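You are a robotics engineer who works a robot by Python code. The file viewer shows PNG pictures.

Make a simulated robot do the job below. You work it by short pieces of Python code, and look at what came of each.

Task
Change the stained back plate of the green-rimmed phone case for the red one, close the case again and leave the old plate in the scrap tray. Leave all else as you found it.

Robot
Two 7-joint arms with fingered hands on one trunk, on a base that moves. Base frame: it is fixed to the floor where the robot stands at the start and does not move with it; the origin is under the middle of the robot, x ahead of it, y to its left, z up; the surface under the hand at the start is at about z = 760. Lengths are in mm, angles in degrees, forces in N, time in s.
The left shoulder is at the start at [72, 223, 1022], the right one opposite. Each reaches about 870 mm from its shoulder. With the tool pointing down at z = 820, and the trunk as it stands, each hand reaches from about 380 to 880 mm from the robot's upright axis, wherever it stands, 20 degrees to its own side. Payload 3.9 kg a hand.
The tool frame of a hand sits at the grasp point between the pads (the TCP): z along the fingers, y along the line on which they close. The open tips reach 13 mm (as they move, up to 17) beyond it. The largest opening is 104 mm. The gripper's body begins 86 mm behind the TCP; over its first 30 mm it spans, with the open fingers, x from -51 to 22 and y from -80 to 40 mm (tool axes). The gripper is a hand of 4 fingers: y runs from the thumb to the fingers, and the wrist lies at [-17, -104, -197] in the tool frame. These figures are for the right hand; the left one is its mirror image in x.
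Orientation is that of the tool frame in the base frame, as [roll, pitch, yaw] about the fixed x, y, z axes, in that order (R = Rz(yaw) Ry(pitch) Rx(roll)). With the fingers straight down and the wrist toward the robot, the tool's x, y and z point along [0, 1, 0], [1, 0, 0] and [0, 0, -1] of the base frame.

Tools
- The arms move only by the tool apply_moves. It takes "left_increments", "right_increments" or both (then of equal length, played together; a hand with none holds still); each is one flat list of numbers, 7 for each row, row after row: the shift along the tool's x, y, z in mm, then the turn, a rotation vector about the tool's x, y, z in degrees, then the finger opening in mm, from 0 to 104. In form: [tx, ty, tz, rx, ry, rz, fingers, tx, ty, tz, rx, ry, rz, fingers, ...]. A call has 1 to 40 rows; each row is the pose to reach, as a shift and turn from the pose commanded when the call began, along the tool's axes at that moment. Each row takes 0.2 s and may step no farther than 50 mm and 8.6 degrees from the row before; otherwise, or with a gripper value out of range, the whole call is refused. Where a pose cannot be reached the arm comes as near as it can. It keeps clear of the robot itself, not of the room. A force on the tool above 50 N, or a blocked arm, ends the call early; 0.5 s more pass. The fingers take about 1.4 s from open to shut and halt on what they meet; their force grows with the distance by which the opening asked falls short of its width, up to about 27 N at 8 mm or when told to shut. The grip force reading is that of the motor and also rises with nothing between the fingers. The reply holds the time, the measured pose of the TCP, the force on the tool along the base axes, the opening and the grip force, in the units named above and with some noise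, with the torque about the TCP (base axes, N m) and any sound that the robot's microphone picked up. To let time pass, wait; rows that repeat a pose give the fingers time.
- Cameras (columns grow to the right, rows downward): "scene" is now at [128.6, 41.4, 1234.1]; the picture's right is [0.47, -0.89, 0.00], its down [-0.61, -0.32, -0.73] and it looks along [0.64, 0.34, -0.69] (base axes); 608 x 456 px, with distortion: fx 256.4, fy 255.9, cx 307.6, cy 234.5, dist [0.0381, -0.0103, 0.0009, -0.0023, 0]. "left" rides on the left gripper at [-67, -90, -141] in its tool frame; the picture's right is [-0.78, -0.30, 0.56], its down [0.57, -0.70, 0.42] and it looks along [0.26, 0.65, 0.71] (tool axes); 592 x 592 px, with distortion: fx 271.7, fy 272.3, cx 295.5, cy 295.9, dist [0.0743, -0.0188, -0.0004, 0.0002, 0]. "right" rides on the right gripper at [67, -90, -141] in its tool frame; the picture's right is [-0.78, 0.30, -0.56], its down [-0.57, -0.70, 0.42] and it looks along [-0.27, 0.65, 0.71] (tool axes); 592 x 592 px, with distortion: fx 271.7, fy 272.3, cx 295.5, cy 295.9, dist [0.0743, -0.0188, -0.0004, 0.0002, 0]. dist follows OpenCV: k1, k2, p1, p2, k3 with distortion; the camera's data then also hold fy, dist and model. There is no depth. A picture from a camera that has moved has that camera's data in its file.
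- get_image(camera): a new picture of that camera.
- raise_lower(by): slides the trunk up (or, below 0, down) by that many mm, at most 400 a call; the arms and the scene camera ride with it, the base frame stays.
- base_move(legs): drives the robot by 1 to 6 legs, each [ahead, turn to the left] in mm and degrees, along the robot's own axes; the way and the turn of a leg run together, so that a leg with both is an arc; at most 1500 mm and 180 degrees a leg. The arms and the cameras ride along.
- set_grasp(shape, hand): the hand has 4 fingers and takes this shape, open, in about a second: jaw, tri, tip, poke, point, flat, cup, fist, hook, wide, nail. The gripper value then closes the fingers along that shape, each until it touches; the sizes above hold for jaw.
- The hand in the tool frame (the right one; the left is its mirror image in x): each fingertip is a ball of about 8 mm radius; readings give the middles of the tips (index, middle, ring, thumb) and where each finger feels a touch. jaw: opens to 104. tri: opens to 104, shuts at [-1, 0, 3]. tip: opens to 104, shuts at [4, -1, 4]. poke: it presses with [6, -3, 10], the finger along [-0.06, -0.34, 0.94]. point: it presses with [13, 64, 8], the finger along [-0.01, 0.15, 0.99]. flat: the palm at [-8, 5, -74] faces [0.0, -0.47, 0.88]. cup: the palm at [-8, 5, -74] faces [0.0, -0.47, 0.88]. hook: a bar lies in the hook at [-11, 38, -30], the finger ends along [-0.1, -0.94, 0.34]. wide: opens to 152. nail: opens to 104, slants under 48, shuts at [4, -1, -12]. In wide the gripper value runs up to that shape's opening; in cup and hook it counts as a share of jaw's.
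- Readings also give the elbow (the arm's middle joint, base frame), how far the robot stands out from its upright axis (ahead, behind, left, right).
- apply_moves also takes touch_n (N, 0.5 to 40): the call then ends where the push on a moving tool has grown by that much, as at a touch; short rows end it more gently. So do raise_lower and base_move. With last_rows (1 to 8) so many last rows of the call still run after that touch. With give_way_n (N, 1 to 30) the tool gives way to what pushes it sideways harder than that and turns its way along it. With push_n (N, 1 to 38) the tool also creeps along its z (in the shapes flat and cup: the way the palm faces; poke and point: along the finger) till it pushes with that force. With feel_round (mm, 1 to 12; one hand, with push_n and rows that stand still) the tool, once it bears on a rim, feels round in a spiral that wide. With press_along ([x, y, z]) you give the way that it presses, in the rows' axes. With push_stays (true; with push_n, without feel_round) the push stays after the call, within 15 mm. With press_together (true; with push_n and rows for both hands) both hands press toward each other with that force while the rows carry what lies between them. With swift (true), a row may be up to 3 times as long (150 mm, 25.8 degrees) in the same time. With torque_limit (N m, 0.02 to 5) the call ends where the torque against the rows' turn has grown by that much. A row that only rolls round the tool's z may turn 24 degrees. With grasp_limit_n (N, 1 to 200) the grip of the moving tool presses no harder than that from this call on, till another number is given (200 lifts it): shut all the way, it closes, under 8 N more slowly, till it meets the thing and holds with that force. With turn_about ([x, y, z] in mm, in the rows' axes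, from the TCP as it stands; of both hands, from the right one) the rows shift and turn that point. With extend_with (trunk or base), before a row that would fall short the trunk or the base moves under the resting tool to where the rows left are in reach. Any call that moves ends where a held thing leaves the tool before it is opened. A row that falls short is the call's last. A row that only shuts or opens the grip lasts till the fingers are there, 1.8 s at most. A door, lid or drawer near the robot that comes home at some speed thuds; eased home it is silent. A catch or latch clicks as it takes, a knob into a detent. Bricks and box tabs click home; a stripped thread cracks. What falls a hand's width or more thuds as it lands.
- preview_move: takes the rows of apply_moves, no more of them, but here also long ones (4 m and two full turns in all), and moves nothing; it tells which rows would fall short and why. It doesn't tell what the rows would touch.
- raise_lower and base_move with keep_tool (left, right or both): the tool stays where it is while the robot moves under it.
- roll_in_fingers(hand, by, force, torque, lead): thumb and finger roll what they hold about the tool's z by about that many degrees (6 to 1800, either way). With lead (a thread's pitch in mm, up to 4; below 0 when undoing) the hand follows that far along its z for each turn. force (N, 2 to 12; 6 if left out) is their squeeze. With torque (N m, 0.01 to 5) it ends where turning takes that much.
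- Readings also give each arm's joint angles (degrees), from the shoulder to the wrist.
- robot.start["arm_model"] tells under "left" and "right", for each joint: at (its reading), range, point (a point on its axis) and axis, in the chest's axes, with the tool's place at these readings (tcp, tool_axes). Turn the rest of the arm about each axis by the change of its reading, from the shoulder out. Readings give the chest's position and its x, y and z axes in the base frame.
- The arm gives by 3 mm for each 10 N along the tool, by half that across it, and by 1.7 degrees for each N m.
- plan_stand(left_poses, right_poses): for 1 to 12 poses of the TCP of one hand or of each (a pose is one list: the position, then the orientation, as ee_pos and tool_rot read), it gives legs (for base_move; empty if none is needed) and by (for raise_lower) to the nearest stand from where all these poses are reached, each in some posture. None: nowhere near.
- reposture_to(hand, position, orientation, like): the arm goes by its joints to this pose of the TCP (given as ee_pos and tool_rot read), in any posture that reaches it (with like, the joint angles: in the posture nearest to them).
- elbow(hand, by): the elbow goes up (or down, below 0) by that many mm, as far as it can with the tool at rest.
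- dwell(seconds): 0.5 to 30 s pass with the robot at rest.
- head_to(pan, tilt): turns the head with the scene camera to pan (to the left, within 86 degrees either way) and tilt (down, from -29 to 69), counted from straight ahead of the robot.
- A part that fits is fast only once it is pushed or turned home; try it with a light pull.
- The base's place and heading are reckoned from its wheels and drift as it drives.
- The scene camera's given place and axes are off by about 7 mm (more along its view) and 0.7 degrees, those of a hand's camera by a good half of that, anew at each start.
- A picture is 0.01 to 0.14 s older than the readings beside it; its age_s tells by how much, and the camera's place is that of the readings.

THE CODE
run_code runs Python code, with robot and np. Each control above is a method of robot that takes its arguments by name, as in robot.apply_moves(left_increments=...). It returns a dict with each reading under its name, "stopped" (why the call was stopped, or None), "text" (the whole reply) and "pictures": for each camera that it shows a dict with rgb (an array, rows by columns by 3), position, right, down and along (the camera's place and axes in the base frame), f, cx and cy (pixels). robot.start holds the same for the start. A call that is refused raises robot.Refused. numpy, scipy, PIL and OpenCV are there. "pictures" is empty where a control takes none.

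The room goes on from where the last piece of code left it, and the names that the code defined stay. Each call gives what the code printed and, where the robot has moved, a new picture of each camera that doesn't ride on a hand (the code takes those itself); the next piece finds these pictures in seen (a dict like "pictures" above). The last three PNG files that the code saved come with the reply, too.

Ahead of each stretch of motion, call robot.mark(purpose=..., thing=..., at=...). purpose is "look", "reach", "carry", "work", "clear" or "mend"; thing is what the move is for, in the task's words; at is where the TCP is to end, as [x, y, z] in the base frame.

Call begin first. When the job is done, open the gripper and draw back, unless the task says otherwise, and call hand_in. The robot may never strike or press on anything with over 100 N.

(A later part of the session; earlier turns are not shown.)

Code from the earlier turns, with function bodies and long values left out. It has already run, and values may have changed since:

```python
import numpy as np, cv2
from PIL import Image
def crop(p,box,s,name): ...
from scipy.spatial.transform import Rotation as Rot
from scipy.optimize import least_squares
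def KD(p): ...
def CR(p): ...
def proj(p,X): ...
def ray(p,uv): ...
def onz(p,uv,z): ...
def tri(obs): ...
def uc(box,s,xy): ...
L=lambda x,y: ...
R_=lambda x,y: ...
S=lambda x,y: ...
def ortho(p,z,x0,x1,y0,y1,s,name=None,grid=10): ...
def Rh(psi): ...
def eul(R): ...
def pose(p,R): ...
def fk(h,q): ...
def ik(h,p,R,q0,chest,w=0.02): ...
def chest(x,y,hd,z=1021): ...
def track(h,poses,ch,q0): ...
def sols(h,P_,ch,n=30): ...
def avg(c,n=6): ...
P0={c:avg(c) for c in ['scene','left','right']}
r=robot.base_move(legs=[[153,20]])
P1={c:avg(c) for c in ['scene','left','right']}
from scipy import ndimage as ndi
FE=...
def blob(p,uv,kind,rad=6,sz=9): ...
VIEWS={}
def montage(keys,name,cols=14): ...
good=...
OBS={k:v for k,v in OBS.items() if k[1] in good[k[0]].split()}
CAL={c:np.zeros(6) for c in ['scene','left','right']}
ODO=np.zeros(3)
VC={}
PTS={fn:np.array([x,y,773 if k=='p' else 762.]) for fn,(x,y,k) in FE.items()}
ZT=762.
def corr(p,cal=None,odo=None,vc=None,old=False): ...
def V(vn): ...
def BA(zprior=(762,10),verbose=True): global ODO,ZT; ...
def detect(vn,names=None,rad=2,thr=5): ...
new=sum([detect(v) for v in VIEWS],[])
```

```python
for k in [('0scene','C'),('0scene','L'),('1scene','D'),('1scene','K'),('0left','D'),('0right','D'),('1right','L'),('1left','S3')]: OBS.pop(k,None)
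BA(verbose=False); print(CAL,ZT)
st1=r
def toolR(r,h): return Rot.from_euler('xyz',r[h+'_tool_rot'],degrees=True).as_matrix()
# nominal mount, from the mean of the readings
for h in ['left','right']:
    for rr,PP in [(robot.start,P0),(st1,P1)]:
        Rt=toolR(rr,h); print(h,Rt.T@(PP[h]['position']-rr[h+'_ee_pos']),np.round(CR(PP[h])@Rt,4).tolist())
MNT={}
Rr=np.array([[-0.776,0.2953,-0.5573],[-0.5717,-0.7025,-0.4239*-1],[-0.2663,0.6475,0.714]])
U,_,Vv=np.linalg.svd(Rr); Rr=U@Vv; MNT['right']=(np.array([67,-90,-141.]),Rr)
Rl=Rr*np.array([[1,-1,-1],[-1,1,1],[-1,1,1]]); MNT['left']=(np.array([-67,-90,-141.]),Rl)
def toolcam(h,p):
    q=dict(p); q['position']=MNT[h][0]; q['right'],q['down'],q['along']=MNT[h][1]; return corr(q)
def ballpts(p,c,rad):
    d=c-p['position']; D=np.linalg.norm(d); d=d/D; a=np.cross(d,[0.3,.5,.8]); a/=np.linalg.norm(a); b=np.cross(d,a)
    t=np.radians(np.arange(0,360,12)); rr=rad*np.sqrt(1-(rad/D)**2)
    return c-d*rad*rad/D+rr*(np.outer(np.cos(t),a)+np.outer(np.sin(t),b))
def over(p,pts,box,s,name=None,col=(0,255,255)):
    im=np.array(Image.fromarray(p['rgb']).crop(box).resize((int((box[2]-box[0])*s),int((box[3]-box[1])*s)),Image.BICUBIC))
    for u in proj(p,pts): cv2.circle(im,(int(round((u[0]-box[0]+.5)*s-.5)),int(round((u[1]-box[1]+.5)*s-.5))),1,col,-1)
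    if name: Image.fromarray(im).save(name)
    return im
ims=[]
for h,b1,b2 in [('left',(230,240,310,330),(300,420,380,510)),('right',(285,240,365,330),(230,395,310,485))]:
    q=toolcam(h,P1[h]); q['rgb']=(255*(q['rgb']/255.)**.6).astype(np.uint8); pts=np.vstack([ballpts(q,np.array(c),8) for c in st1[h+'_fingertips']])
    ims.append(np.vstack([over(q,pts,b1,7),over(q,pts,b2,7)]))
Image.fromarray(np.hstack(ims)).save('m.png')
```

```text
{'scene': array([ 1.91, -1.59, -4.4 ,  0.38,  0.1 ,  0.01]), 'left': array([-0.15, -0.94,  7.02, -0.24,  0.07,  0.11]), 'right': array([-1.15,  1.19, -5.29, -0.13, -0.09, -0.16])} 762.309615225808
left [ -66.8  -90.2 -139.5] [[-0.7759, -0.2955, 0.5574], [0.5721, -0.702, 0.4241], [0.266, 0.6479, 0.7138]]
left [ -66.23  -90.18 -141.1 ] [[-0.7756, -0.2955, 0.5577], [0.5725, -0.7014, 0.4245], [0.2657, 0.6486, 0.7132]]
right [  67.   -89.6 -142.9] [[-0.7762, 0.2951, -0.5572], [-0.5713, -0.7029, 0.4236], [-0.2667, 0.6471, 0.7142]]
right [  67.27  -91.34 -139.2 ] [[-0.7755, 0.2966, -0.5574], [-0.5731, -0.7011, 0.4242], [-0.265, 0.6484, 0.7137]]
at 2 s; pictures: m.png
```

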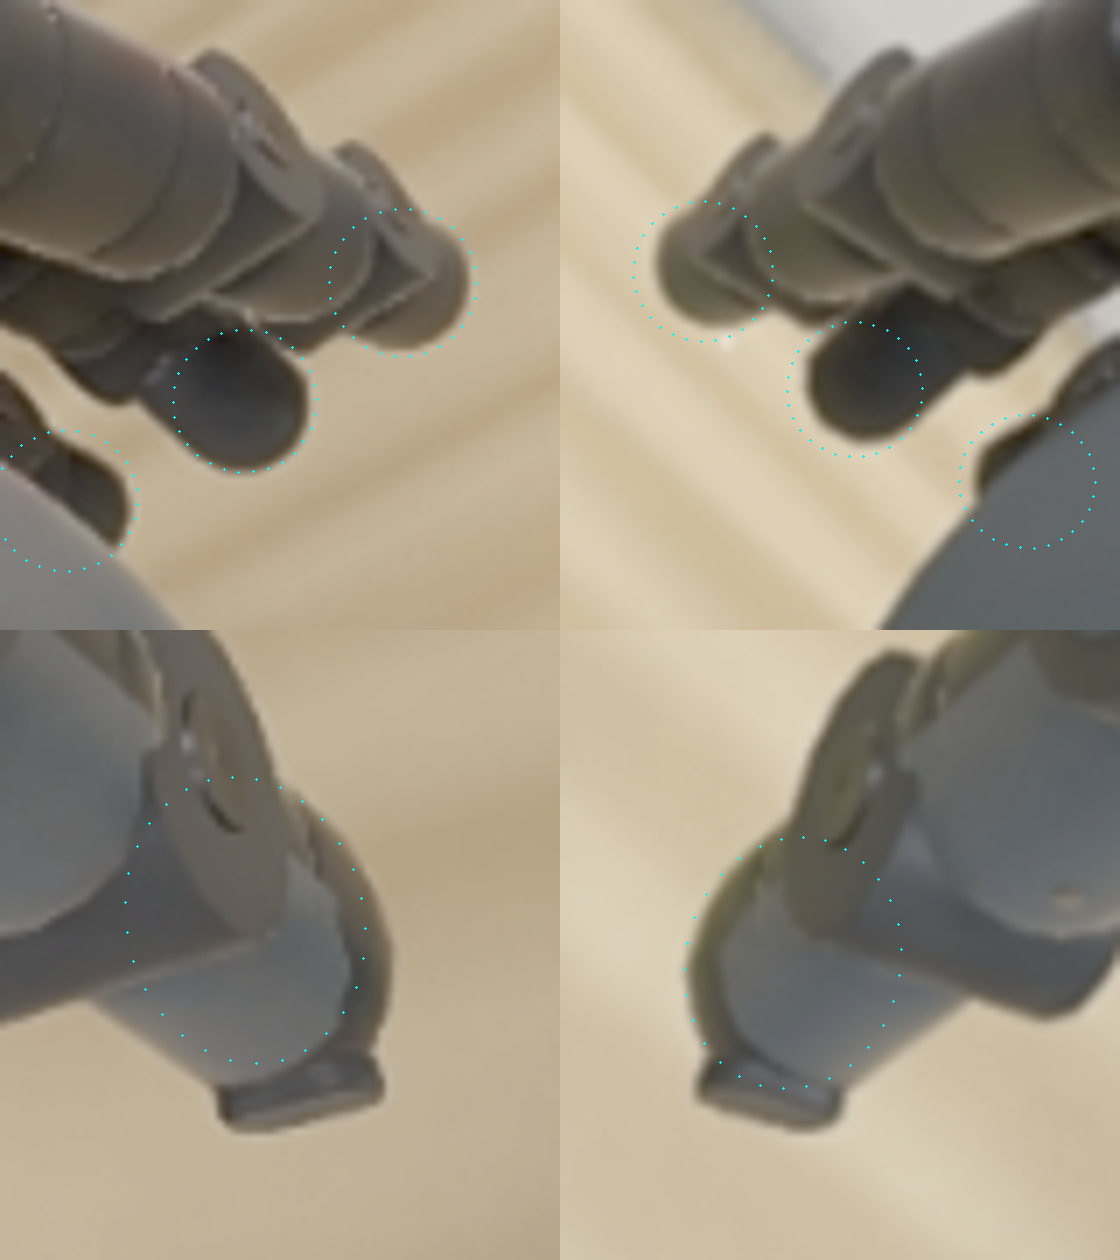

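```python
def samp(im,uv): 
    uv=np.asarray(uv); return np.stack([ndi.map_coordinates(im[...,k].astype(float),[uv[...,1],uv[...,0]],order=1,mode='nearest') for k in range(3)],-1)
TIPE=[]
for h in ['left','right']:
    q=toolcam(h,P1[h])
    for i,(a0,a1) in enumerate([(-15,100),(-25,125),(-35,15),(-35,25)]):
        c=np.array(st1[h+'_fingertips'][i]); u0=proj(q,c)[0]; r0=np.linalg.norm(proj(q,ballpts(q,c,8))-u0,axis=1).mean()
        for a in np.linspace(a0,a1,6):
            d=np.array([np.cos(np.radians(a))*(1 if h=='left' else -1),np.sin(np.radians(a))]); t=np.arange(r0-5,r0+6,.1)
            g=(samp(q['rgb'],u0+np.outer(t,d))[:,0]/255)**1.5; mid=(g[:12].mean()+g[-12:].mean())/2; k=np.where(g<mid)[0].max()
            TIPE.append((h,i,c,u0+d*t[k]))
TR=np.array([7.5,7.5,7.5,8.5])
def tipres(cal,tr):
    out=[]
    for h in ['left','right']:
        q=dict(P1[h]); q['position']=MNT[h][0]; q['right'],q['down'],q['along']=MNT[h][1]; q=corr(q,cal[h])
        E=[e for e in TIPE if e[0]==h]; d=ray(q,[e[3] for e in E]); C=np.array([e[2] for e in E])-q['position']
        out.append(np.linalg.norm(np.cross(d,C),axis=1)-tr[[e[1] for e in E]])
    return np.concatenate(out)
print(tipres(CAL,TR).reshape(8,6))
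def BA(zprior=(762,10),verbose=True,tipw=.7):
    global ODO,ZT,TR
    vns=sorted({k[0] for k in OBS}); fns=sorted({k[1] for k in OBS}); cams=['scene','left','right']
    x0=np.r_[np.concatenate([CAL[c] for c in cams]),ODO,ZT,TR,np.concatenate([VC.get(v,np.zeros(6)) for v in vns]),np.concatenate([PTS[f] for f in fns])]
    byv={v:[f for f in fns if (v,f) in OBS] for v in vns}; fi={f:i for i,f in enumerate(fns)}
    def un(x):
        return {c:x[6*i:6*i+6] for i,c in enumerate(cams)},x[18:21],x[21],x[22:26],x[26:26+6*len(vns)].reshape(-1,6),x[26+6*len(vns):].reshape(-1,3)
    def f(x,rep=False):
        cal,odo,zt,tr,vc,X=un(x); res=[]
        for i,v in enumerate(vns):
            p=corr(VIEWS[v],cal[VIEWS[v]['cam']],odo,vc[i],old=v[0]=='0' and v[1].isalpha())
            e=proj(p,X[[fi[f] for f in byv[v]]])-np.array([OBS[(v,f)] for f in byv[v]])
            if rep: print(v,'rms %.2f'%np.sqrt((e**2).mean()),[(f,np.round(a,1).tolist()) for f,a in zip(byv[v],e) if np.abs(a).max()>.6],vc[i])
            res.append(e.ravel()/.25); res.append(vc[i]/np.array([.7,.7,.7,.05,.05,.05]))
        for c in cams: res.append(cal[c]/(np.array([4,4,8,.45,.45,.45])*(1 if c=='scene' else .7)))
        res.append(odo/np.array([4,4,.5])); res.append([(zt-zprior[0])/zprior[1]])
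        res.append(tipres(cal,tr)/tipw); res.append((tr-np.array([7.5,7.5,7.5,8.5]))/1.); res.append([(tr[0]-tr[1])/.2,(tr[2]-tr[1])/.2])
        for f_ in fns:
            k=FE[f_][2]
            if k in 'dw': res.append([(X[fi[f_],2]-zt)/.15])
            elif k=='s': res.append([(X[fi[f_],2]-zt-1.5)/.7])
            else: res.append([(X[fi[f_],2]-zt-11)/10])
        return np.concatenate(res)
    s=least_squares(f,x0,loss='soft_l1',f_scale=2.)
    cal,ODO,ZT,TR,vc,X=un(s.x)
    for c in cams: CAL[c]=cal[c]
    for i,v in enumerate(vns): VC[v]=vc[i]
    for f_ in fns: PTS[f_]=X[fi[f_]]
    sd=np.sqrt(np.diag(np.linalg.inv(s.jac.T@s.jac)))
    if verbose: f(s.x,True)
    print(CAL,'\nodo',ODO,'ZT %.2f +- %.2f'%(ZT,sd[21]),'TR',TR); print({k:PTS[k] for k in fns if FE[k][2] in 'p' or k in ['A','B','S4']},sd[26+6*len(vns):][:3])
BA()
print(tipres(CAL,TR).reshape(8,6))
ims=[ortho(V(v),ZT+13,490,690,185,305,4,None,20) for v in ['0left','1right','0right']]
Image.fromarray(np.hstack(ims)).save('m.png')
```

```text
[[-0.24 -0.39 -0.32 -0.4  -0.33 -0.25]
 [-0.42 -0.43 -0.02  0.22  0.52  0.64]
 [-1.17 -0.87 -0.72 -0.63 -0.3  -0.12]
 [-0.2  -0.06  0.3   0.7   1.22  1.46]
 [-1.81 -2.13 -2.06 -1.9  -1.67 -1.1 ]
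 [-1.06 -1.73 -1.89 -1.8  -1.14 -0.25]
 [-0.93 -1.11 -1.2  -1.11 -1.02 -0.83]
 [-1.   -0.97 -0.92 -0.66 -0.65 -0.62]]
0left rms 0.10 [] [ 0.05 -0.15  0.14 -0.   -0.01 -0.02]
0right rms 0.06 [] [-0.02  0.01 -0.41 -0.01  0.01  0.03]
0scene rms 0.17 [] [ 0.01  0.15  0.12  0.01 -0.01 -0.  ]
1left rms 0.06 [] [-0.33  0.01 -0.37 -0.01  0.02  0.02]
1right rms 0.07 [] [ 0.21  0.15  0.64  0.01 -0.01 -0.03]
1scene rms 0.12 [] [ 0.08 -0.17 -0.08 -0.01 -0.   -0.  ]
{'scene': array([ 1.4 , -1.1 , -2.7 ,  0.35,  0.18,  0.15]), 'left': array([-0.52, -1.07,  9.69, -0.18,  0.18,  0.26]), 'right': array([-2.44,  1.6 , -3.55, -0.23, -0.04, -0.05])} 
odo [1.41 0.5  0.16] ZT 759.85 +- 2.10 TR [7.13 7.28 7.42 8.65]
{'A': array([613.46, 345.26, 759.8 ]), 'B': array([711.94, 124.32, 759.87]), 'S4': array([792.91, 591.62, 761.65]), 'T1': array([647.58, 229.41, 771.46])} [1.46 0.67 2.1 ]
[[ 0.22 -0.01 -0.03 -0.21 -0.22 -0.19]
 [ 0.18  0.    0.14  0.1   0.19  0.22]
 [-0.35 -0.09 -0.01 -0.01  0.22  0.27]
 [-0.06 -0.2  -0.14 -0.04  0.18  0.13]
 [-0.54 -0.53 -0.3  -0.17 -0.14  0.04]
 [ 0.   -0.19 -0.19 -0.27 -0.1   0.06]
 [-0.07 -0.03  0.08  0.32  0.53  0.79]
 [-0.17 -0.09 -0.03  0.21  0.17  0.12]]
at 2 s; pictures: m.png
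```

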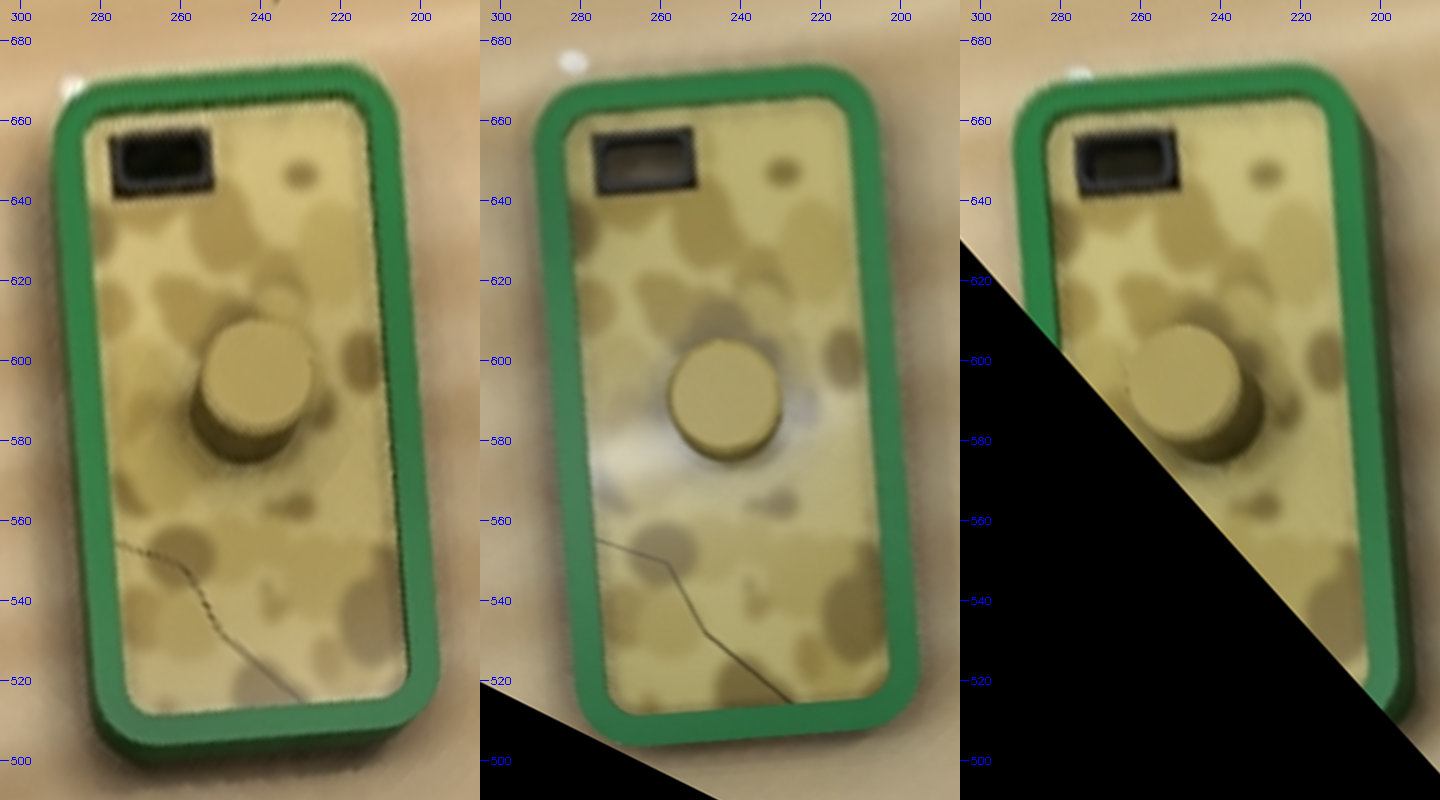

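```python
def rrect(L,W,r,n=8,m=14):
    P=[];N=[]
    cs=[(L/2-r,W/2-r),(-L/2+r,W/2-r),(-L/2+r,-W/2+r),(L/2-r,-W/2+r)]
    for k,c in enumerate(cs):
        for a in np.radians(np.linspace(90*k,90*k+90,n)): d=np.array([np.cos(a),np.sin(a)]); P.append(c+r*d); N.append(d)
        c2=cs[(k+1)%4]
        for t in np.linspace(0,1,m+2)[1:-1]: P.append(np.array(c)*(1-t)+np.array(c2)*t+r*d); N.append(d)
    return np.array(P),np.array(N)
def place(P,x,y,yaw,z):
    c,s=np.cos(np.radians(yaw)),np.sin(np.radians(yaw)); P=np.atleast_2d(P); return np.c_[x+c*P[:,0]-s*P[:,1],y+s*P[:,0]+c*P[:,1],np.full(len(P),z)]
def edgefit(views,par,free,feat,sign,sel=None,span=2.5,it=3,rep=True):
    # par: x,y,yaw,z,L,W,r ; feat(rgb)->scalar ; sign: +1 if feat falls outward
    par=np.array(par,float)
    for _ in range(it):
        obs=[]
        for p in views:
            P,N=rrect(*par[4:]); X=place(P,*par[:4]); Nw=place(N,0,0,par[2],0)
            t=np.arange(-span,span+.01,.1); uv=proj(p,(X[:,None]+t[None,:,None]*Nw[:,None]).reshape(-1,3)).reshape(len(X),len(t),2)
            g=feat(samp(p['rgb'],uv)); d=-sign*ndi.gaussian_filter1d(g,3,axis=1,order=1,mode='nearest'); k=d.argmax(1)
            w=np.clip(d-.4*d.max(1)[:,None],0,None)*(np.abs(np.arange(len(t))[None]-k[:,None])<14); kk=(w*np.arange(len(t))).sum(1)/(w.sum(1)+1e-9)
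            ok=(k>2)&(k<len(t)-3)&(uv.min((1,2))>1)&(uv[...,0].max(1)<p['rgb'].shape[1]-2)&(uv[...,1].max(1)<p['rgb'].shape[0]-2)&(d.max(1)>.35*np.percentile(d.max(1),75))
            if sel: ok&=sel(p,X,Nw)
            E=X+(-span+.1*kk)[:,None]*Nw
            if ok.any(): obs.append((p,proj(p,E[ok])))
        def f(v):
            q=par.copy(); q[free]=v; out=[]
            for p,uv in obs:
                E=onz(p,uv,q[3]); l=place(E[:,:2]-q[:2],0,0,-q[2],0)[:,:2]; a=np.abs(l)-[q[4]/2-q[6],q[5]/2-q[6]]
                out.append(np.linalg.norm(np.maximum(a,0),axis=1)+np.minimum(a.max(1),0)-q[6])
            return np.concatenate(out)
        s=least_squares(f,par[free],loss='cauchy',f_scale=.25); par[free]=s.x
    if rep: print('fit',par,'n',len(s.fun),'med %.2f'%np.median(np.abs(s.fun)))
    return par
far=lambda p,X,N:((X-p['position'])*N).sum(1)>0
near=lambda p,X,N:((X-p['position'])*N).sum(1)<0
Rch=lambda c:c[...,0]
vs=[V(v) for v in ['0left','1right','0right','1scene']]
RIM=edgefit(vs,[589,243,4.4,773,166,86.5,15],[0,1,2,3,4,5,6],Rch,-1,far)
INN=edgefit(vs,[589,243,4.4,773,151,71,8],[0,1,2,3,4,5,6],Rch,1,near)
def wall(p,a,b,z0,z1,s=7):
    a=np.array(a);b=np.array(b); n=int(np.linalg.norm(b-a)*s); t=np.linspace(0,1,n); zs=np.arange(z1,z0,-1/s/2)
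    X=np.zeros((len(zs),n,3)); X[...,:2]=a+(b-a)*t[:,None]; X[...,2]=zs[:,None]
    uv=proj(p,X.reshape(-1,3)).reshape(len(zs),n,2).astype(np.float32); im=cv2.remap((255*(p['rgb']/255.)**.6).astype(np.uint8),uv[...,0],uv[...,1],cv2.INTER_CUBIC)
    for z in range(int(z0)+1,int(z1),2): rr=int((z1-z)*s*2); cv2.line(im,(0,rr),(20,rr),(255,0,0),1); cv2.putText(im,str(z),(22,rr+4),0,.4,(255,0,0),1)
    return im
a=place([[-95,-RIM[5]/2],[95,-RIM[5]/2]],*RIM[:4])[:,:2]; b=place([[-RIM[4]/2,95],[-RIM[4]/2,-95]],*RIM[:4])[:,:2]
ims=[wall(V('0right'),*a,753,778),wall(V('0left'),*b,753,778),wall(V('1scene'),*b,753,778)]; w=min(i.shape[1] for i in ims)
Image.fromarray(np.vstack([i[:,:w] for i in ims])).save('m.png')
```

```text
fit [588.38 243.42   4.44 773.23 167.11  86.36  16.02] n 207 med 0.10
fit [588.68 243.47   4.43 773.37 151.46  71.46   8.76] n 104 med 0.09
at 2 s; pictures: m.png
```

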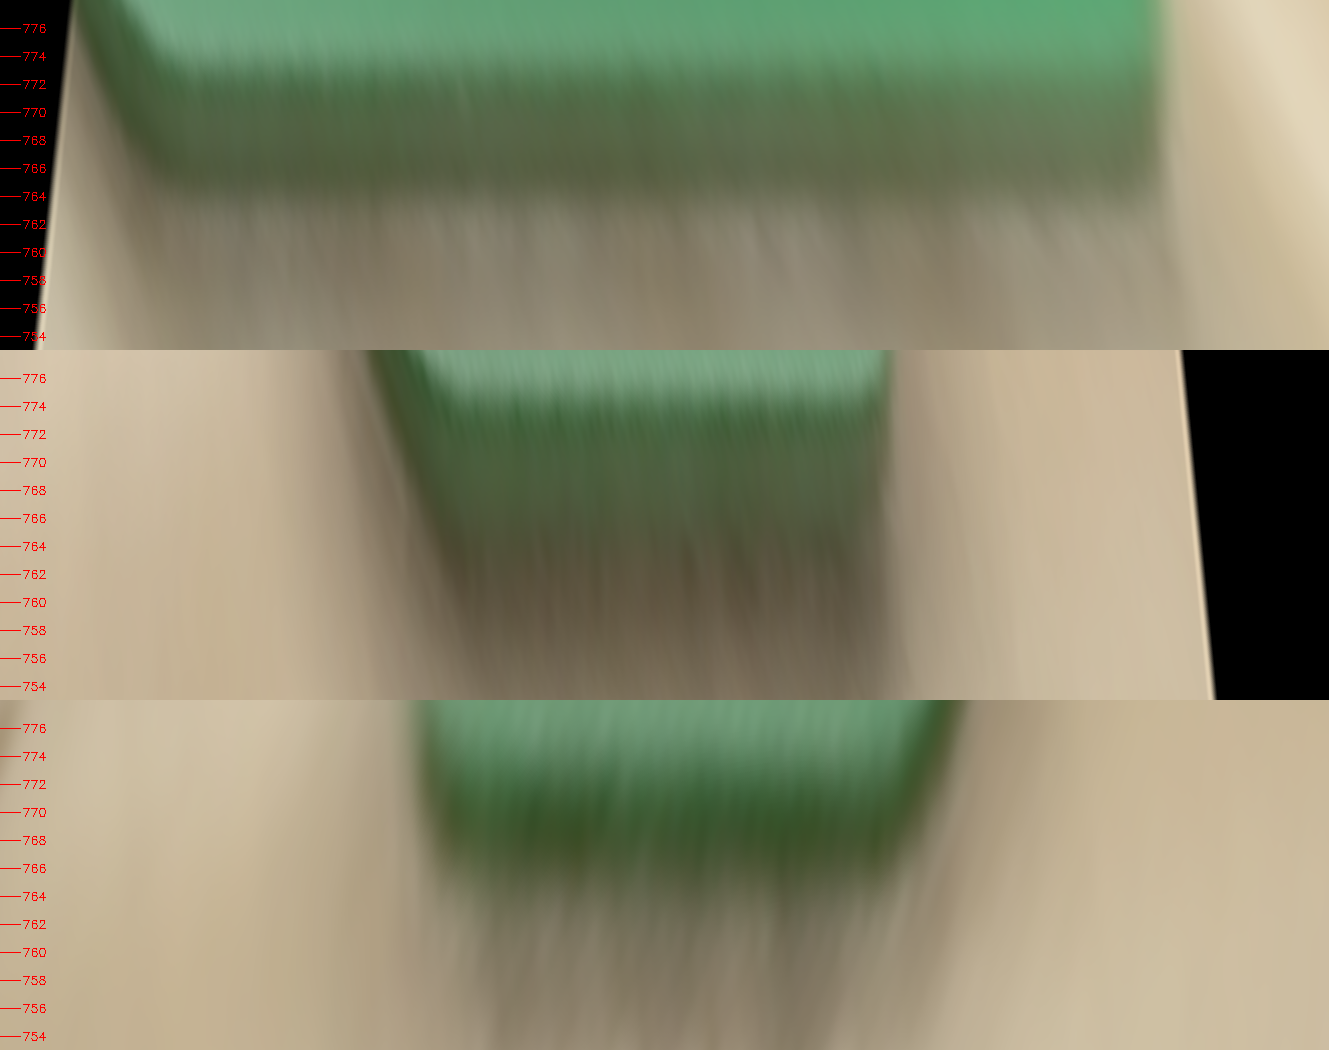

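```python
np.set_printoptions(precision=1,suppress=True,linewidth=170)
def CH(r): return np.array(r['chest position'],float),np.array(r['chest axes'],float).T
ch=CH(st1); qr=np.array(st1['right_joint angles'])
tgt=pose([600,235,870],Rh(94.4))
S_=sols('right',tgt,ch,40)
for m,q,e in S_: print('%.0f'%m,q,e)
def jpath(h,q0,q1,ch):
    for t in np.linspace(0,1,11):
        q=q0+(q1-q0)*t; a,b,pts=fk(h,q); print('%.1f'%t,'tcp',ch[1]@a+ch[0],'z',np.round((ch[1]@b)[:,2],2).tolist(),'wrist',ch[1]@pts[5]+ch[0],'elb',ch[1]@pts[3]+ch[0])
cand=[s for s in S_ if s[1][5]<0]
for zz in [950,1100]:
    q1=min(cand,key=lambda s:abs(s[2][2]-zz))[1]; print(q1); jpath('right',qr,q1,ch)
```

```text
3 [  37.8   -2.5  -18.1  114.3   40.  -112.   -16.7] [467.7 -46.  808.2]
9 [  39.9    7.3  -22.2  115.6   49.1 -106.1  -10.4] [498.  -82.  818.2]
17 [ 43.2  17.8 -27.1 116.8  57.8 -98.4  -4.9] [ 528.5 -119.6  840.1]
20 [ 44.9  22.1 -29.3 117.3  61.2 -94.9  -2.9] [ 540.2 -134.5  852.6]
26 [ 48.7  30.  -34.  118.   67.  -87.9   0.2] [ 559.4 -159.9  880.5]
26 [ 49.3  31.  -34.6 118.1  67.8 -87.    0.6] [ 561.8 -163.1  884.7]
25 [ 53.3  37.2 -39.2 118.6  72.4 -80.9   2.7] [ 574.6 -181.2  912.8]
24 [ 66.7  50.5 -53.9 119.7  82.8 -65.1   6.1] [ 593.  -211.6  994.1]
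24 [ 77.7  56.3 -65.6 120.2  89.1 -55.3   6.8] [ 594.2 -218.8 1047.6]
24 [ 81.5  57.6 -69.6 120.4  91.  -52.4   6.8] [ 593.1 -219.2 1063.9]
24 [ 84.2  58.4 -72.4 120.4  92.4 -50.4   6.8] [ 592.  -219.  1075.1]
24 [ 88.1  59.2 -76.5 120.5  94.4 -47.6   6.6] [ 589.8 -218.  1091.1]
24 [101.3  60.2 -90.1 120.4 101.8 -38.7   4.8] [ 578.8 -209.6 1140.7]
3 [ 146.1   34.2 -136.2  104.6 -161.   -24.8  -65.1] [ 465.7  -78.8 1289.7]
3 [ 146.1   34.2 -136.2  104.6 -161.   -24.8  -65.1] [ 465.7  -78.8 1289.7]
3 [ 146.1   34.2 -136.2  104.6 -161.   -24.8  -65.1] [ 465.7  -78.8 1289.7]
6 [  39.8    0.6   -4.9  100.  -139.3  109.2  145.3] [486.5 -59.9 816.7]
8 [ 62.4  44.3 -45.9  97.4 -93.5  71.  163.9] [ 590.9 -193.1  965.2]
8 [ 65.5  47.  -50.3  97.6 -90.1  67.6 164. ] [ 593.8 -198.2  982.6]
9 [ 75.4  53.  -63.8  98.1 -80.7  58.3 163.2] [ 597.  -207.3 1032.3]
9 [ 75.8  53.2 -64.2  98.2 -80.4  58.  163.1] [ 597.  -207.5 1033.8]
11 [ 84.8  56.4 -76.1  98.8 -72.3  50.7 161. ] [ 594.7 -209.  1073.2]
11 [ 85.2  56.5 -76.6  98.8 -71.9  50.5 160.9] [ 594.5 -208.9 1074.7]
17 [100.   58.3 -95.7 100.2 -57.8  40.1 154.6] [ 583.7 -202.3 1131. ]
20 [ 123.9   53.5 -127.   105.3  -20.9   25.2  129.2] [ 548.1 -170.5 1214.8]
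16 [ 126.9   52.1 -130.9  106.6  -13.5   23.6  123.3] [ 541.2 -164.  1225.4]
11 [ 130.9   50.  -135.8  108.7   -2.2   21.8  114.3] [ 530.9 -154.3 1239.2]
10 [ 131.8   49.4 -136.8  109.2    0.6   21.4  112. ] [ 528.4 -151.8 1242.3]
5 [ 136.9   45.8 -142.4  112.2   17.9   20.2   98. ] [ 512.2 -135.9 1260. ]
5 [ 137.    45.8 -142.4  112.2   18.1   20.2   97.8] [ 512.  -135.7 1260.2]
4 [ 137.7   45.2 -143.1  112.7   20.7   20.1   95.7] [ 509.4 -133.1 1262.6]
3 [ 138.6   44.4 -144.   113.2   24.1   20.1   93. ] [ 506.  -129.6 1265.7]
[ 53.3  37.2 -39.2 118.6  72.4 -80.9   2.7]
0.0 tcp [631.2 189.  927.6] z [0.0, 0.0, -1.0] wrist [ 539.1  136.9 1124.1] elb [ 597.6 -196.4 1069.6]
0.1 tcp [529.  251.2 943.6] z [-0.42, 0.3, -0.86] wrist [ 527.2  131.9 1132.2] elb [ 599.3 -193.6 1054.4]
0.2 tcp [ 445.1  290.1 1013.4] z [-0.75, 0.49, -0.44] wrist [ 523.6  126.1 1142.9] elb [ 600.1 -191.  1039. ]
0.3 tcp [ 413.7  308.  1114.1] z [-0.81, 0.58, 0.12] wrist [ 528.5  120.6 1152.9] elb [ 600.1 -188.8 1023.3]
0.4 tcp [ 446.9  313.1 1207. ] z [-0.52, 0.61, 0.6] wrist [ 540.7  116.3 1159.4] elb [ 599.2 -186.9 1007.5]
0.5 tcp [ 529.5  314.1 1254.4] z [-0.0, 0.61, 0.79] wrist [ 558.3  113.9 1160.2] elb [ 597.4 -185.3  991.6]
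0.6 tcp [ 625.8  315.5 1236.4] z [0.52, 0.6, 0.61] wrist [ 578.3  113.7 1153.8] elb [ 594.6 -184.   975.6]
0.7 tcp [ 696.   315.4 1158.8] z [0.81, 0.57, 0.13] wrist [ 597.7  115.9 1139.9] elb [ 591.  -182.9  959.7]
0.8 tcp [ 713.6  306.8 1049. ] z [0.76, 0.48, -0.43] wrist [ 613.3  120.2 1119.3] elb [ 586.4 -182.1  943.9]
0.9 tcp [675.2 281.6 942.9] z [0.43, 0.29, -0.85] wrist [ 622.9  125.9 1094. ] elb [ 581.  -181.5  928.2]
1.0 tcp [600. 235. 870.] z [0.0, -0.0, -1.0] wrist [ 624.8  132.1 1066.5] elb [ 574.6 -181.2  912.8]
[ 88.1  59.2 -76.5 120.5  94.4 -47.6   6.6]
0.0 tcp [631.2 189.  927.6] z [0.0, 0.0, -1.0] wrist [ 539.1  136.9 1124.1] elb [ 597.6 -196.4 1069.6]
0.1 tcp [534.8 229.9 934. ] z [-0.4, 0.22, -0.89] wrist [ 527.1  130.9 1133.9] elb [ 597.  -198.4 1071.9]
0.2 tcp [452.  259.5 981.6] z [-0.73, 0.39, -0.57] wrist [ 523.   126.3 1146.1] elb [ 596.4 -200.4 1074.2]
0.3 tcp [ 408.4  283.9 1056.7] z [-0.83, 0.54, -0.11] wrist [ 526.9  124.  1157.7] elb [ 595.7 -202.4 1076.4]
0.4 tcp [ 416.1  308.1 1132.6] z [-0.65, 0.69, 0.31] wrist [ 538.   124.2 1165.8] elb [ 595.  -204.5 1078.6]
0.5 tcp [ 469.   332.2 1180.2] z [-0.25, 0.82, 0.51] wrist [ 554.6  126.5 1167.8] elb [ 594.2 -206.7 1080.8]
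0.6 tcp [ 545.3  350.6 1179.8] z [0.21, 0.89, 0.41] wrist [ 574.   130.  1162.1] elb [ 593.4 -208.9 1082.9]
0.7 tcp [ 615.9  354.7 1128.3] z [0.55, 0.84, 0.04] wrist [ 593.4  133.5 1148. ] elb [ 592.6 -211.1 1085. ]
0.8 tcp [ 654.9  337.1 1041. ] z [0.62, 0.65, -0.45] wrist [ 609.9  135.7 1126.1] elb [ 591.7 -213.4 1087.1]
0.9 tcp [648.8 295.7 945.1] z [0.4, 0.35, -0.85] wrist [ 621.   135.5 1098.1] elb [ 590.8 -215.7 1089.1]
1.0 tcp [600. 235. 870.] z [0.0, -0.0, -1.0] wrist [ 624.8  132.1 1066.5] elb [ 589.8 -218.  1091.1]
at 2 s; pictures: none, as the robot has not moved
```

```python
CMD={h:(np.array(st1[h+'_ee_pos'],float),toolR(st1,h)) for h in ['left','right']}
CMD['right']=(np.array([631.2,188.8,927.2]),Rh(20.33)); CMD['left']=(np.array([451.9,554.8,913.3]),Rh(20.33))
def torows(h,poses,base=None):
    p0,R0=base or CMD[h]; out=[]
    for p,R,g in poses: out+=list(R0.T@(np.array(p)-p0))+list(np.degrees(Rot.from_matrix(R0.T@R).as_rotvec()))+[g]
    return [float(round(v,3)) for v in out]
r=robot.preview_move(right_increments=torows('right',[([615,210,880],Rh(55),104),([600,243,830],Rh(94.4),104),([600,243,775],Rh(94.4),104)])); print(r['text'])
```

```text
right hand would fall short: row 2, 3 (row 2: joint 7 at its end (1 is at the shoulder); short by 27.0 mm and 17.0 degrees; another posture of the arm reaches the last pose; with extend_with the robot looks for a place from which the rows are in reach)
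right fingertips at the last pose, as now bent (base frame): [[583.0, 302.0, 773.0], [606.0, 304.0, 772.0], [630.0, 306.0, 776.0], [604.0, 184.0, 775.0]]
at 2 s; pictures: scene
```

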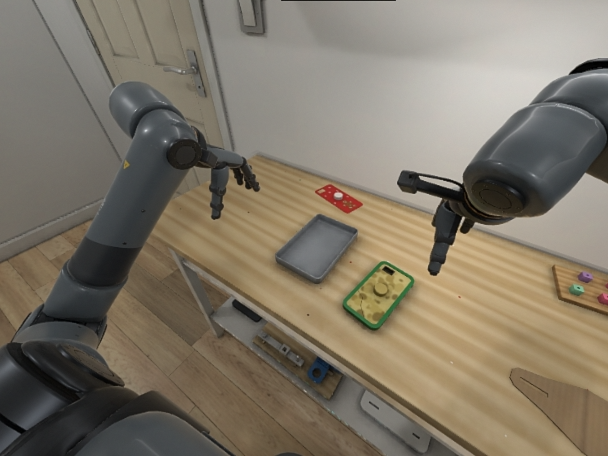

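```python
robot.mark(purpose='reach',thing='green rim of the phone case',at=[600,235,870])
try:
    r=robot.reposture_to(hand='right',position=[600,235,870],orientation=[180,0,-175.6],like=[66.7,50.5,-53.9,119.7,82.8,-65.1,6.1]); print(r['text'])
    CMD['right']=(np.array([600,235,870.]),Rh(94.4)); st=r
    P2={c:avg(c) for c in ['scene','right']}
    crop(P2['right'],(0,0,592,592),2,'r.png')
except robot.Refused as e: print('refused',e)
```

```text
time: 6.6
left_ee_pos: [451.9, 555.0, 913.3]
left_tool_rot: [180.0, 0.0, 110.4]
left_contact_force: [0.3, -0.6, 0.6]
left_wrist_torque: [0.01, -0.01, 0.02]
left_grip_width: 103.7
left_grip_force: 0.1
left_shape: jaw
left_fingertips: [[-12.2, 58.8, 2.9], [11.0, 59.8, 3.5], [34.8, 60.7, -0.3], [0.0, -60.0, 1.0]]
left_joint angles: [6.0, 51.0, 24.3, 133.6, 56.3, -103.4, 22.2]
left_elbow: [109.2, 495.5, 852.1]
right_ee_pos: [600.8, 234.1, 870.0]
right_tool_rot: [-179.9, 0.0, -175.7]
right_contact_force: [0.7, 0.4, 0.9]
right_wrist_torque: [0.02, 0.03, -0.03]
right_grip_width: 103.7
right_grip_force: 0.1
right_shape: jaw
right_fingertips: [[12.5, 58.9, 2.9], [-11.5, 59.9, 4.0], [-35.3, 60.9, -0.4], [-0.2, -59.7, 1.3]]
right_joint angles: [66.1, 50.1, -53.1, 119.7, 82.3, -65.9, 6.1]
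right_elbow: [592.6, -210.6, 990.2]
trunk travel left (down, up): [-475.0, 465.0]
robot x, y, heading: [152.3, 27.6, 20.6]
stands out: [555.0, 235.0, 532.0, 446.0]
chest position: [152.8, 27.5, 1021.4]
chest axes: [[0.9374, 0.3482, -0.0001], [-0.3482, 0.9374, 0.0], [0.0001, 0.0, 1.0]]
head pan, tilt: [27.7, 43.4]
at 7 s; pictures: scene, r.png
```

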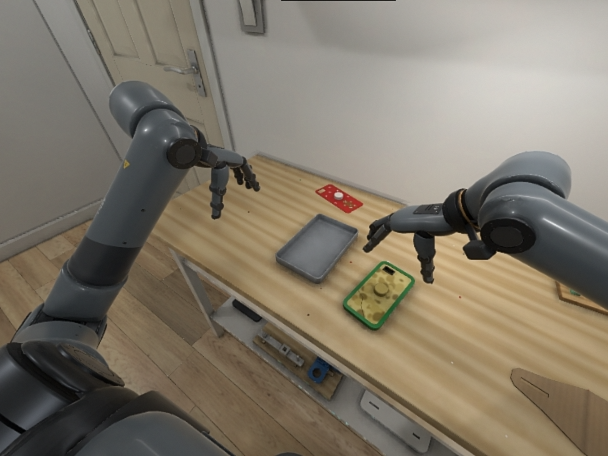

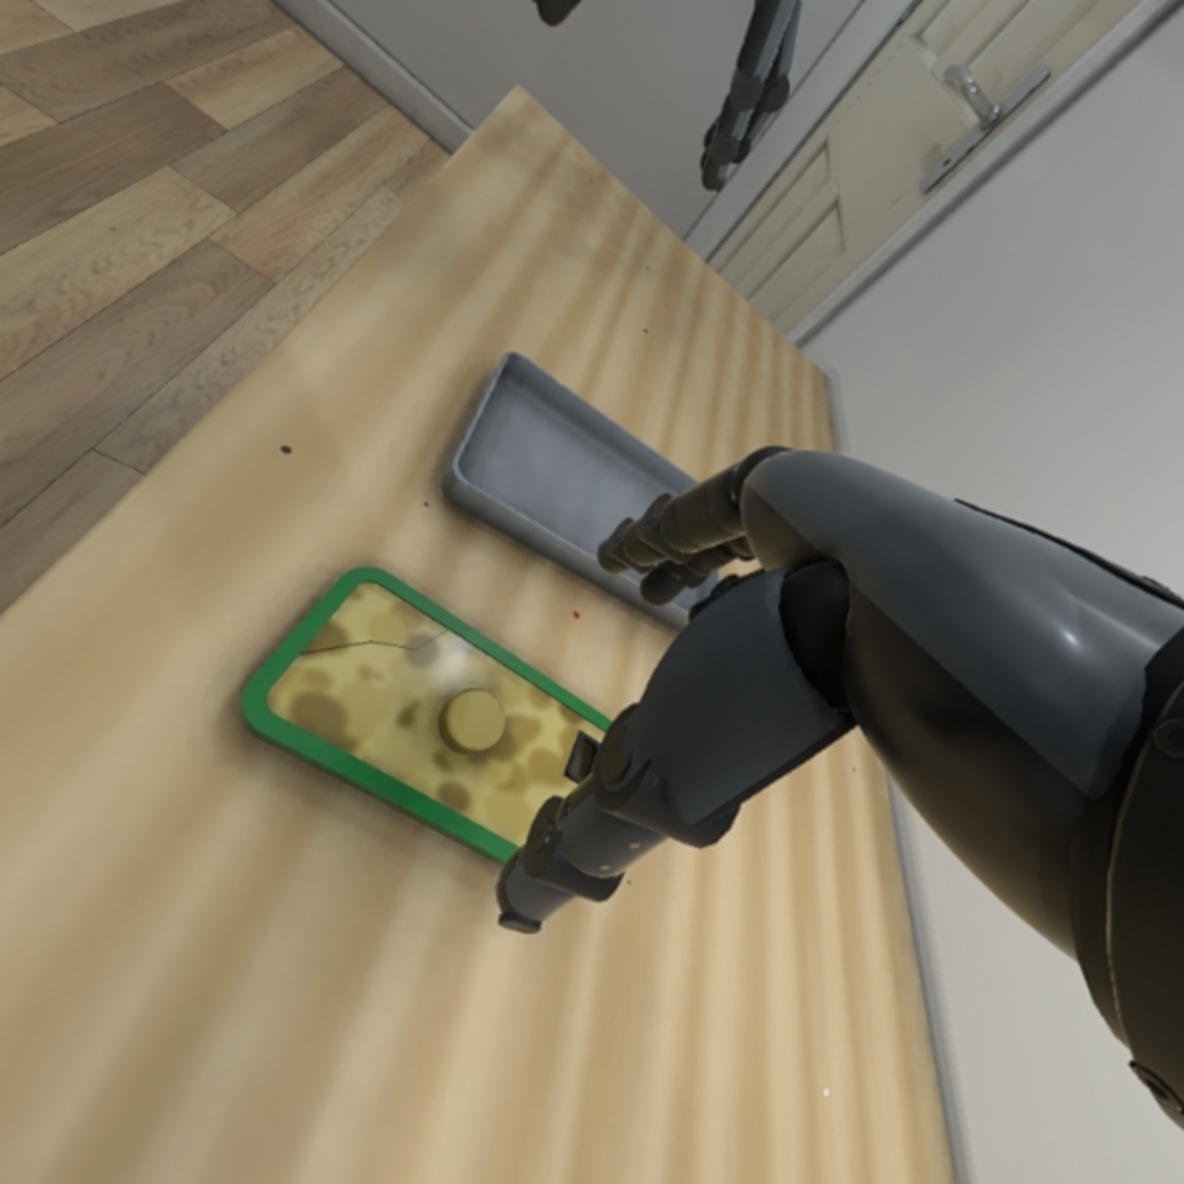

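```python
np.set_printoptions(precision=2,suppress=True,linewidth=170)
VIEWS['2right']=P2['right']; VIEWS['2scene']=P2['scene']
new=detect('2right',['A','F','G','I','N','C','B','H','L'],rad=4)+detect('2scene',['A','B','E','F','G','I','M','S1','S3','S4','S5','S6','T1'],rad=2); print(new)
BA()
vs=[V(v) for v in ['0left','1right','0right','2right']]
RIM=edgefit(vs,RIM,[0,1,2,3,4,5,6],Rch,-1,far)
robot.mark(purpose='reach',thing='stained back plate, to hold the case down',at=[520,265,785])
r=robot.set_grasp(shape='point',hand='left'); st=r
def show(r,hs=('left','right')):
    print('t',r['time'],'stopped:',r['stopped'])
    for h in hs: print(h,r[h+'_ee_pos'],r[h+'_tool_rot'],'F',r[h+'_contact_force'],'T',r[h+'_wrist_torque'],'w',r[h+'_grip_width'],'gf',r[h+'_grip_force'],'\n   tips',r[h+'_fingertips'],'\n   q',r[h+'_joint angles'],'elb',r[h+'_elbow'])
    std=('time','left_ee','left_tool','left_contact','left_wrist','left_grip','left_shape','left_fingertips','left_joint','left_elbow','right_ee','right_tool','right_contact','right_wrist','right_grip','right_shape','right_fingertips','right_joint','right_elbow','trunk travel','robot x','stands out','chest axes','head pan')
    for l in r['text'].split('\n'):
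        if not l.startswith(std): print('  >',l)
show(r)
Pt={c:avg(c,3) for c in ['scene','left','right']}
crop(Pt['left'],(0,0,592,592),2,'l.png');crop(Pt['scene'],(170,110,300,240),8,'s.png');crop(Pt['right'],(240,0,420,120),6,'r.png')
```

```text
[('2right', 'A'), ('2right', 'F'), ('2right', 'G'), ('2right', 'I'), ('2right', 'N'), ('2right', 'H'), ('2right', 'L'), ('2scene', 'A'), ('2scene', 'B'), ('2scene', 'E'), ('2scene', 'F'), ('2scene', 'G'), ('2scene', 'I'), ('2scene', 'M'), ('2scene', 'S1'), ('2scene', 'S3'), ('2scene', 'S4'), ('2scene', 'S5'), ('2scene', 'S6'), ('2scene', 'T1')]
0left rms 0.11 [] [ 0.04 -0.09  0.12 -0.   -0.01 -0.02]
0right rms 0.08 [] [-0.01 -0.07 -0.28 -0.    0.01  0.02]
0scene rms 0.17 [] [ 0.01  0.17  0.2   0.01 -0.01 -0.  ]
1left rms 0.07 [] [-0.38 -0.07 -0.5  -0.01  0.03  0.01]
1right rms 0.08 [] [ 0.04  0.04  0.79  0.01 -0.01 -0.04]
1scene rms 0.11 [] [ 0.   -0.15 -0.06 -0.01  0.   -0.01]
2right rms 0.08 [] [ 0.22  0.21 -0.08  0.01 -0.01  0.01]
2scene rms 0.11 [] [ 0.08 -0.04 -0.1  -0.   -0.    0.  ]
{'scene': array([ 1.21, -0.85, -2.97,  0.36,  0.22,  0.13]), 'left': array([-0.56, -0.92,  9.94, -0.15,  0.19,  0.25]), 'right': array([-2.57,  1.74, -3.26, -0.21,  0.01, -0.06])} 
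odo [1.09 0.54 0.14] ZT 759.37 +- 1.28 TR [7.14 7.3  7.43 8.61]
{'A': array([613.73, 345.14, 759.33]), 'B': array([712.38, 123.85, 759.4 ]), 'S4': array([793.43, 591.73, 761.16]), 'T1': array([647.93, 229.11, 770.93])} [0.77 0.61 1.28]
fit [588.78 243.18   4.42 772.73 167.06  86.53  16.09] n 203 med 0.09
t 8.2 stopped: None
left [451.8, 555.1, 913.3] [180.0, 0.0, 110.4] F [-0.5, 0.4, -0.4] T [0.0, -0.01, -0.02] w 0.0 gf 0.1 
   tips [[-12.0, 61.2, 2.3], [10.7, -6.5, -54.0], [30.3, -9.3, -57.4], [-19.8, 32.1, -26.6]] 
   q [6.0, 51.0, 24.3, 133.6, 56.3, -103.4, 22.2] elb [109.2, 495.5, 852.1]
right [599.6, 235.3, 870.3] [-179.9, 0.2, -175.6] F [-0.8, 0.3, -0.2] T [-0.01, 0.0, -0.03] w 103.7 gf 0.2 
   tips [[12.5, 58.9, 2.9], [-11.5, 59.9, 4.0], [-35.3, 60.9, -0.4], [-0.2, -59.7, 1.3]] 
   q [66.1, 50.0, -53.1, 119.7, 82.3, -65.9, 6.0] elb [592.6, -210.6, 990.2]
  > chest position: [152.8, 27.6, 1021.4]
at 8 s; pictures: scene, l.png, s.png, r.png
```

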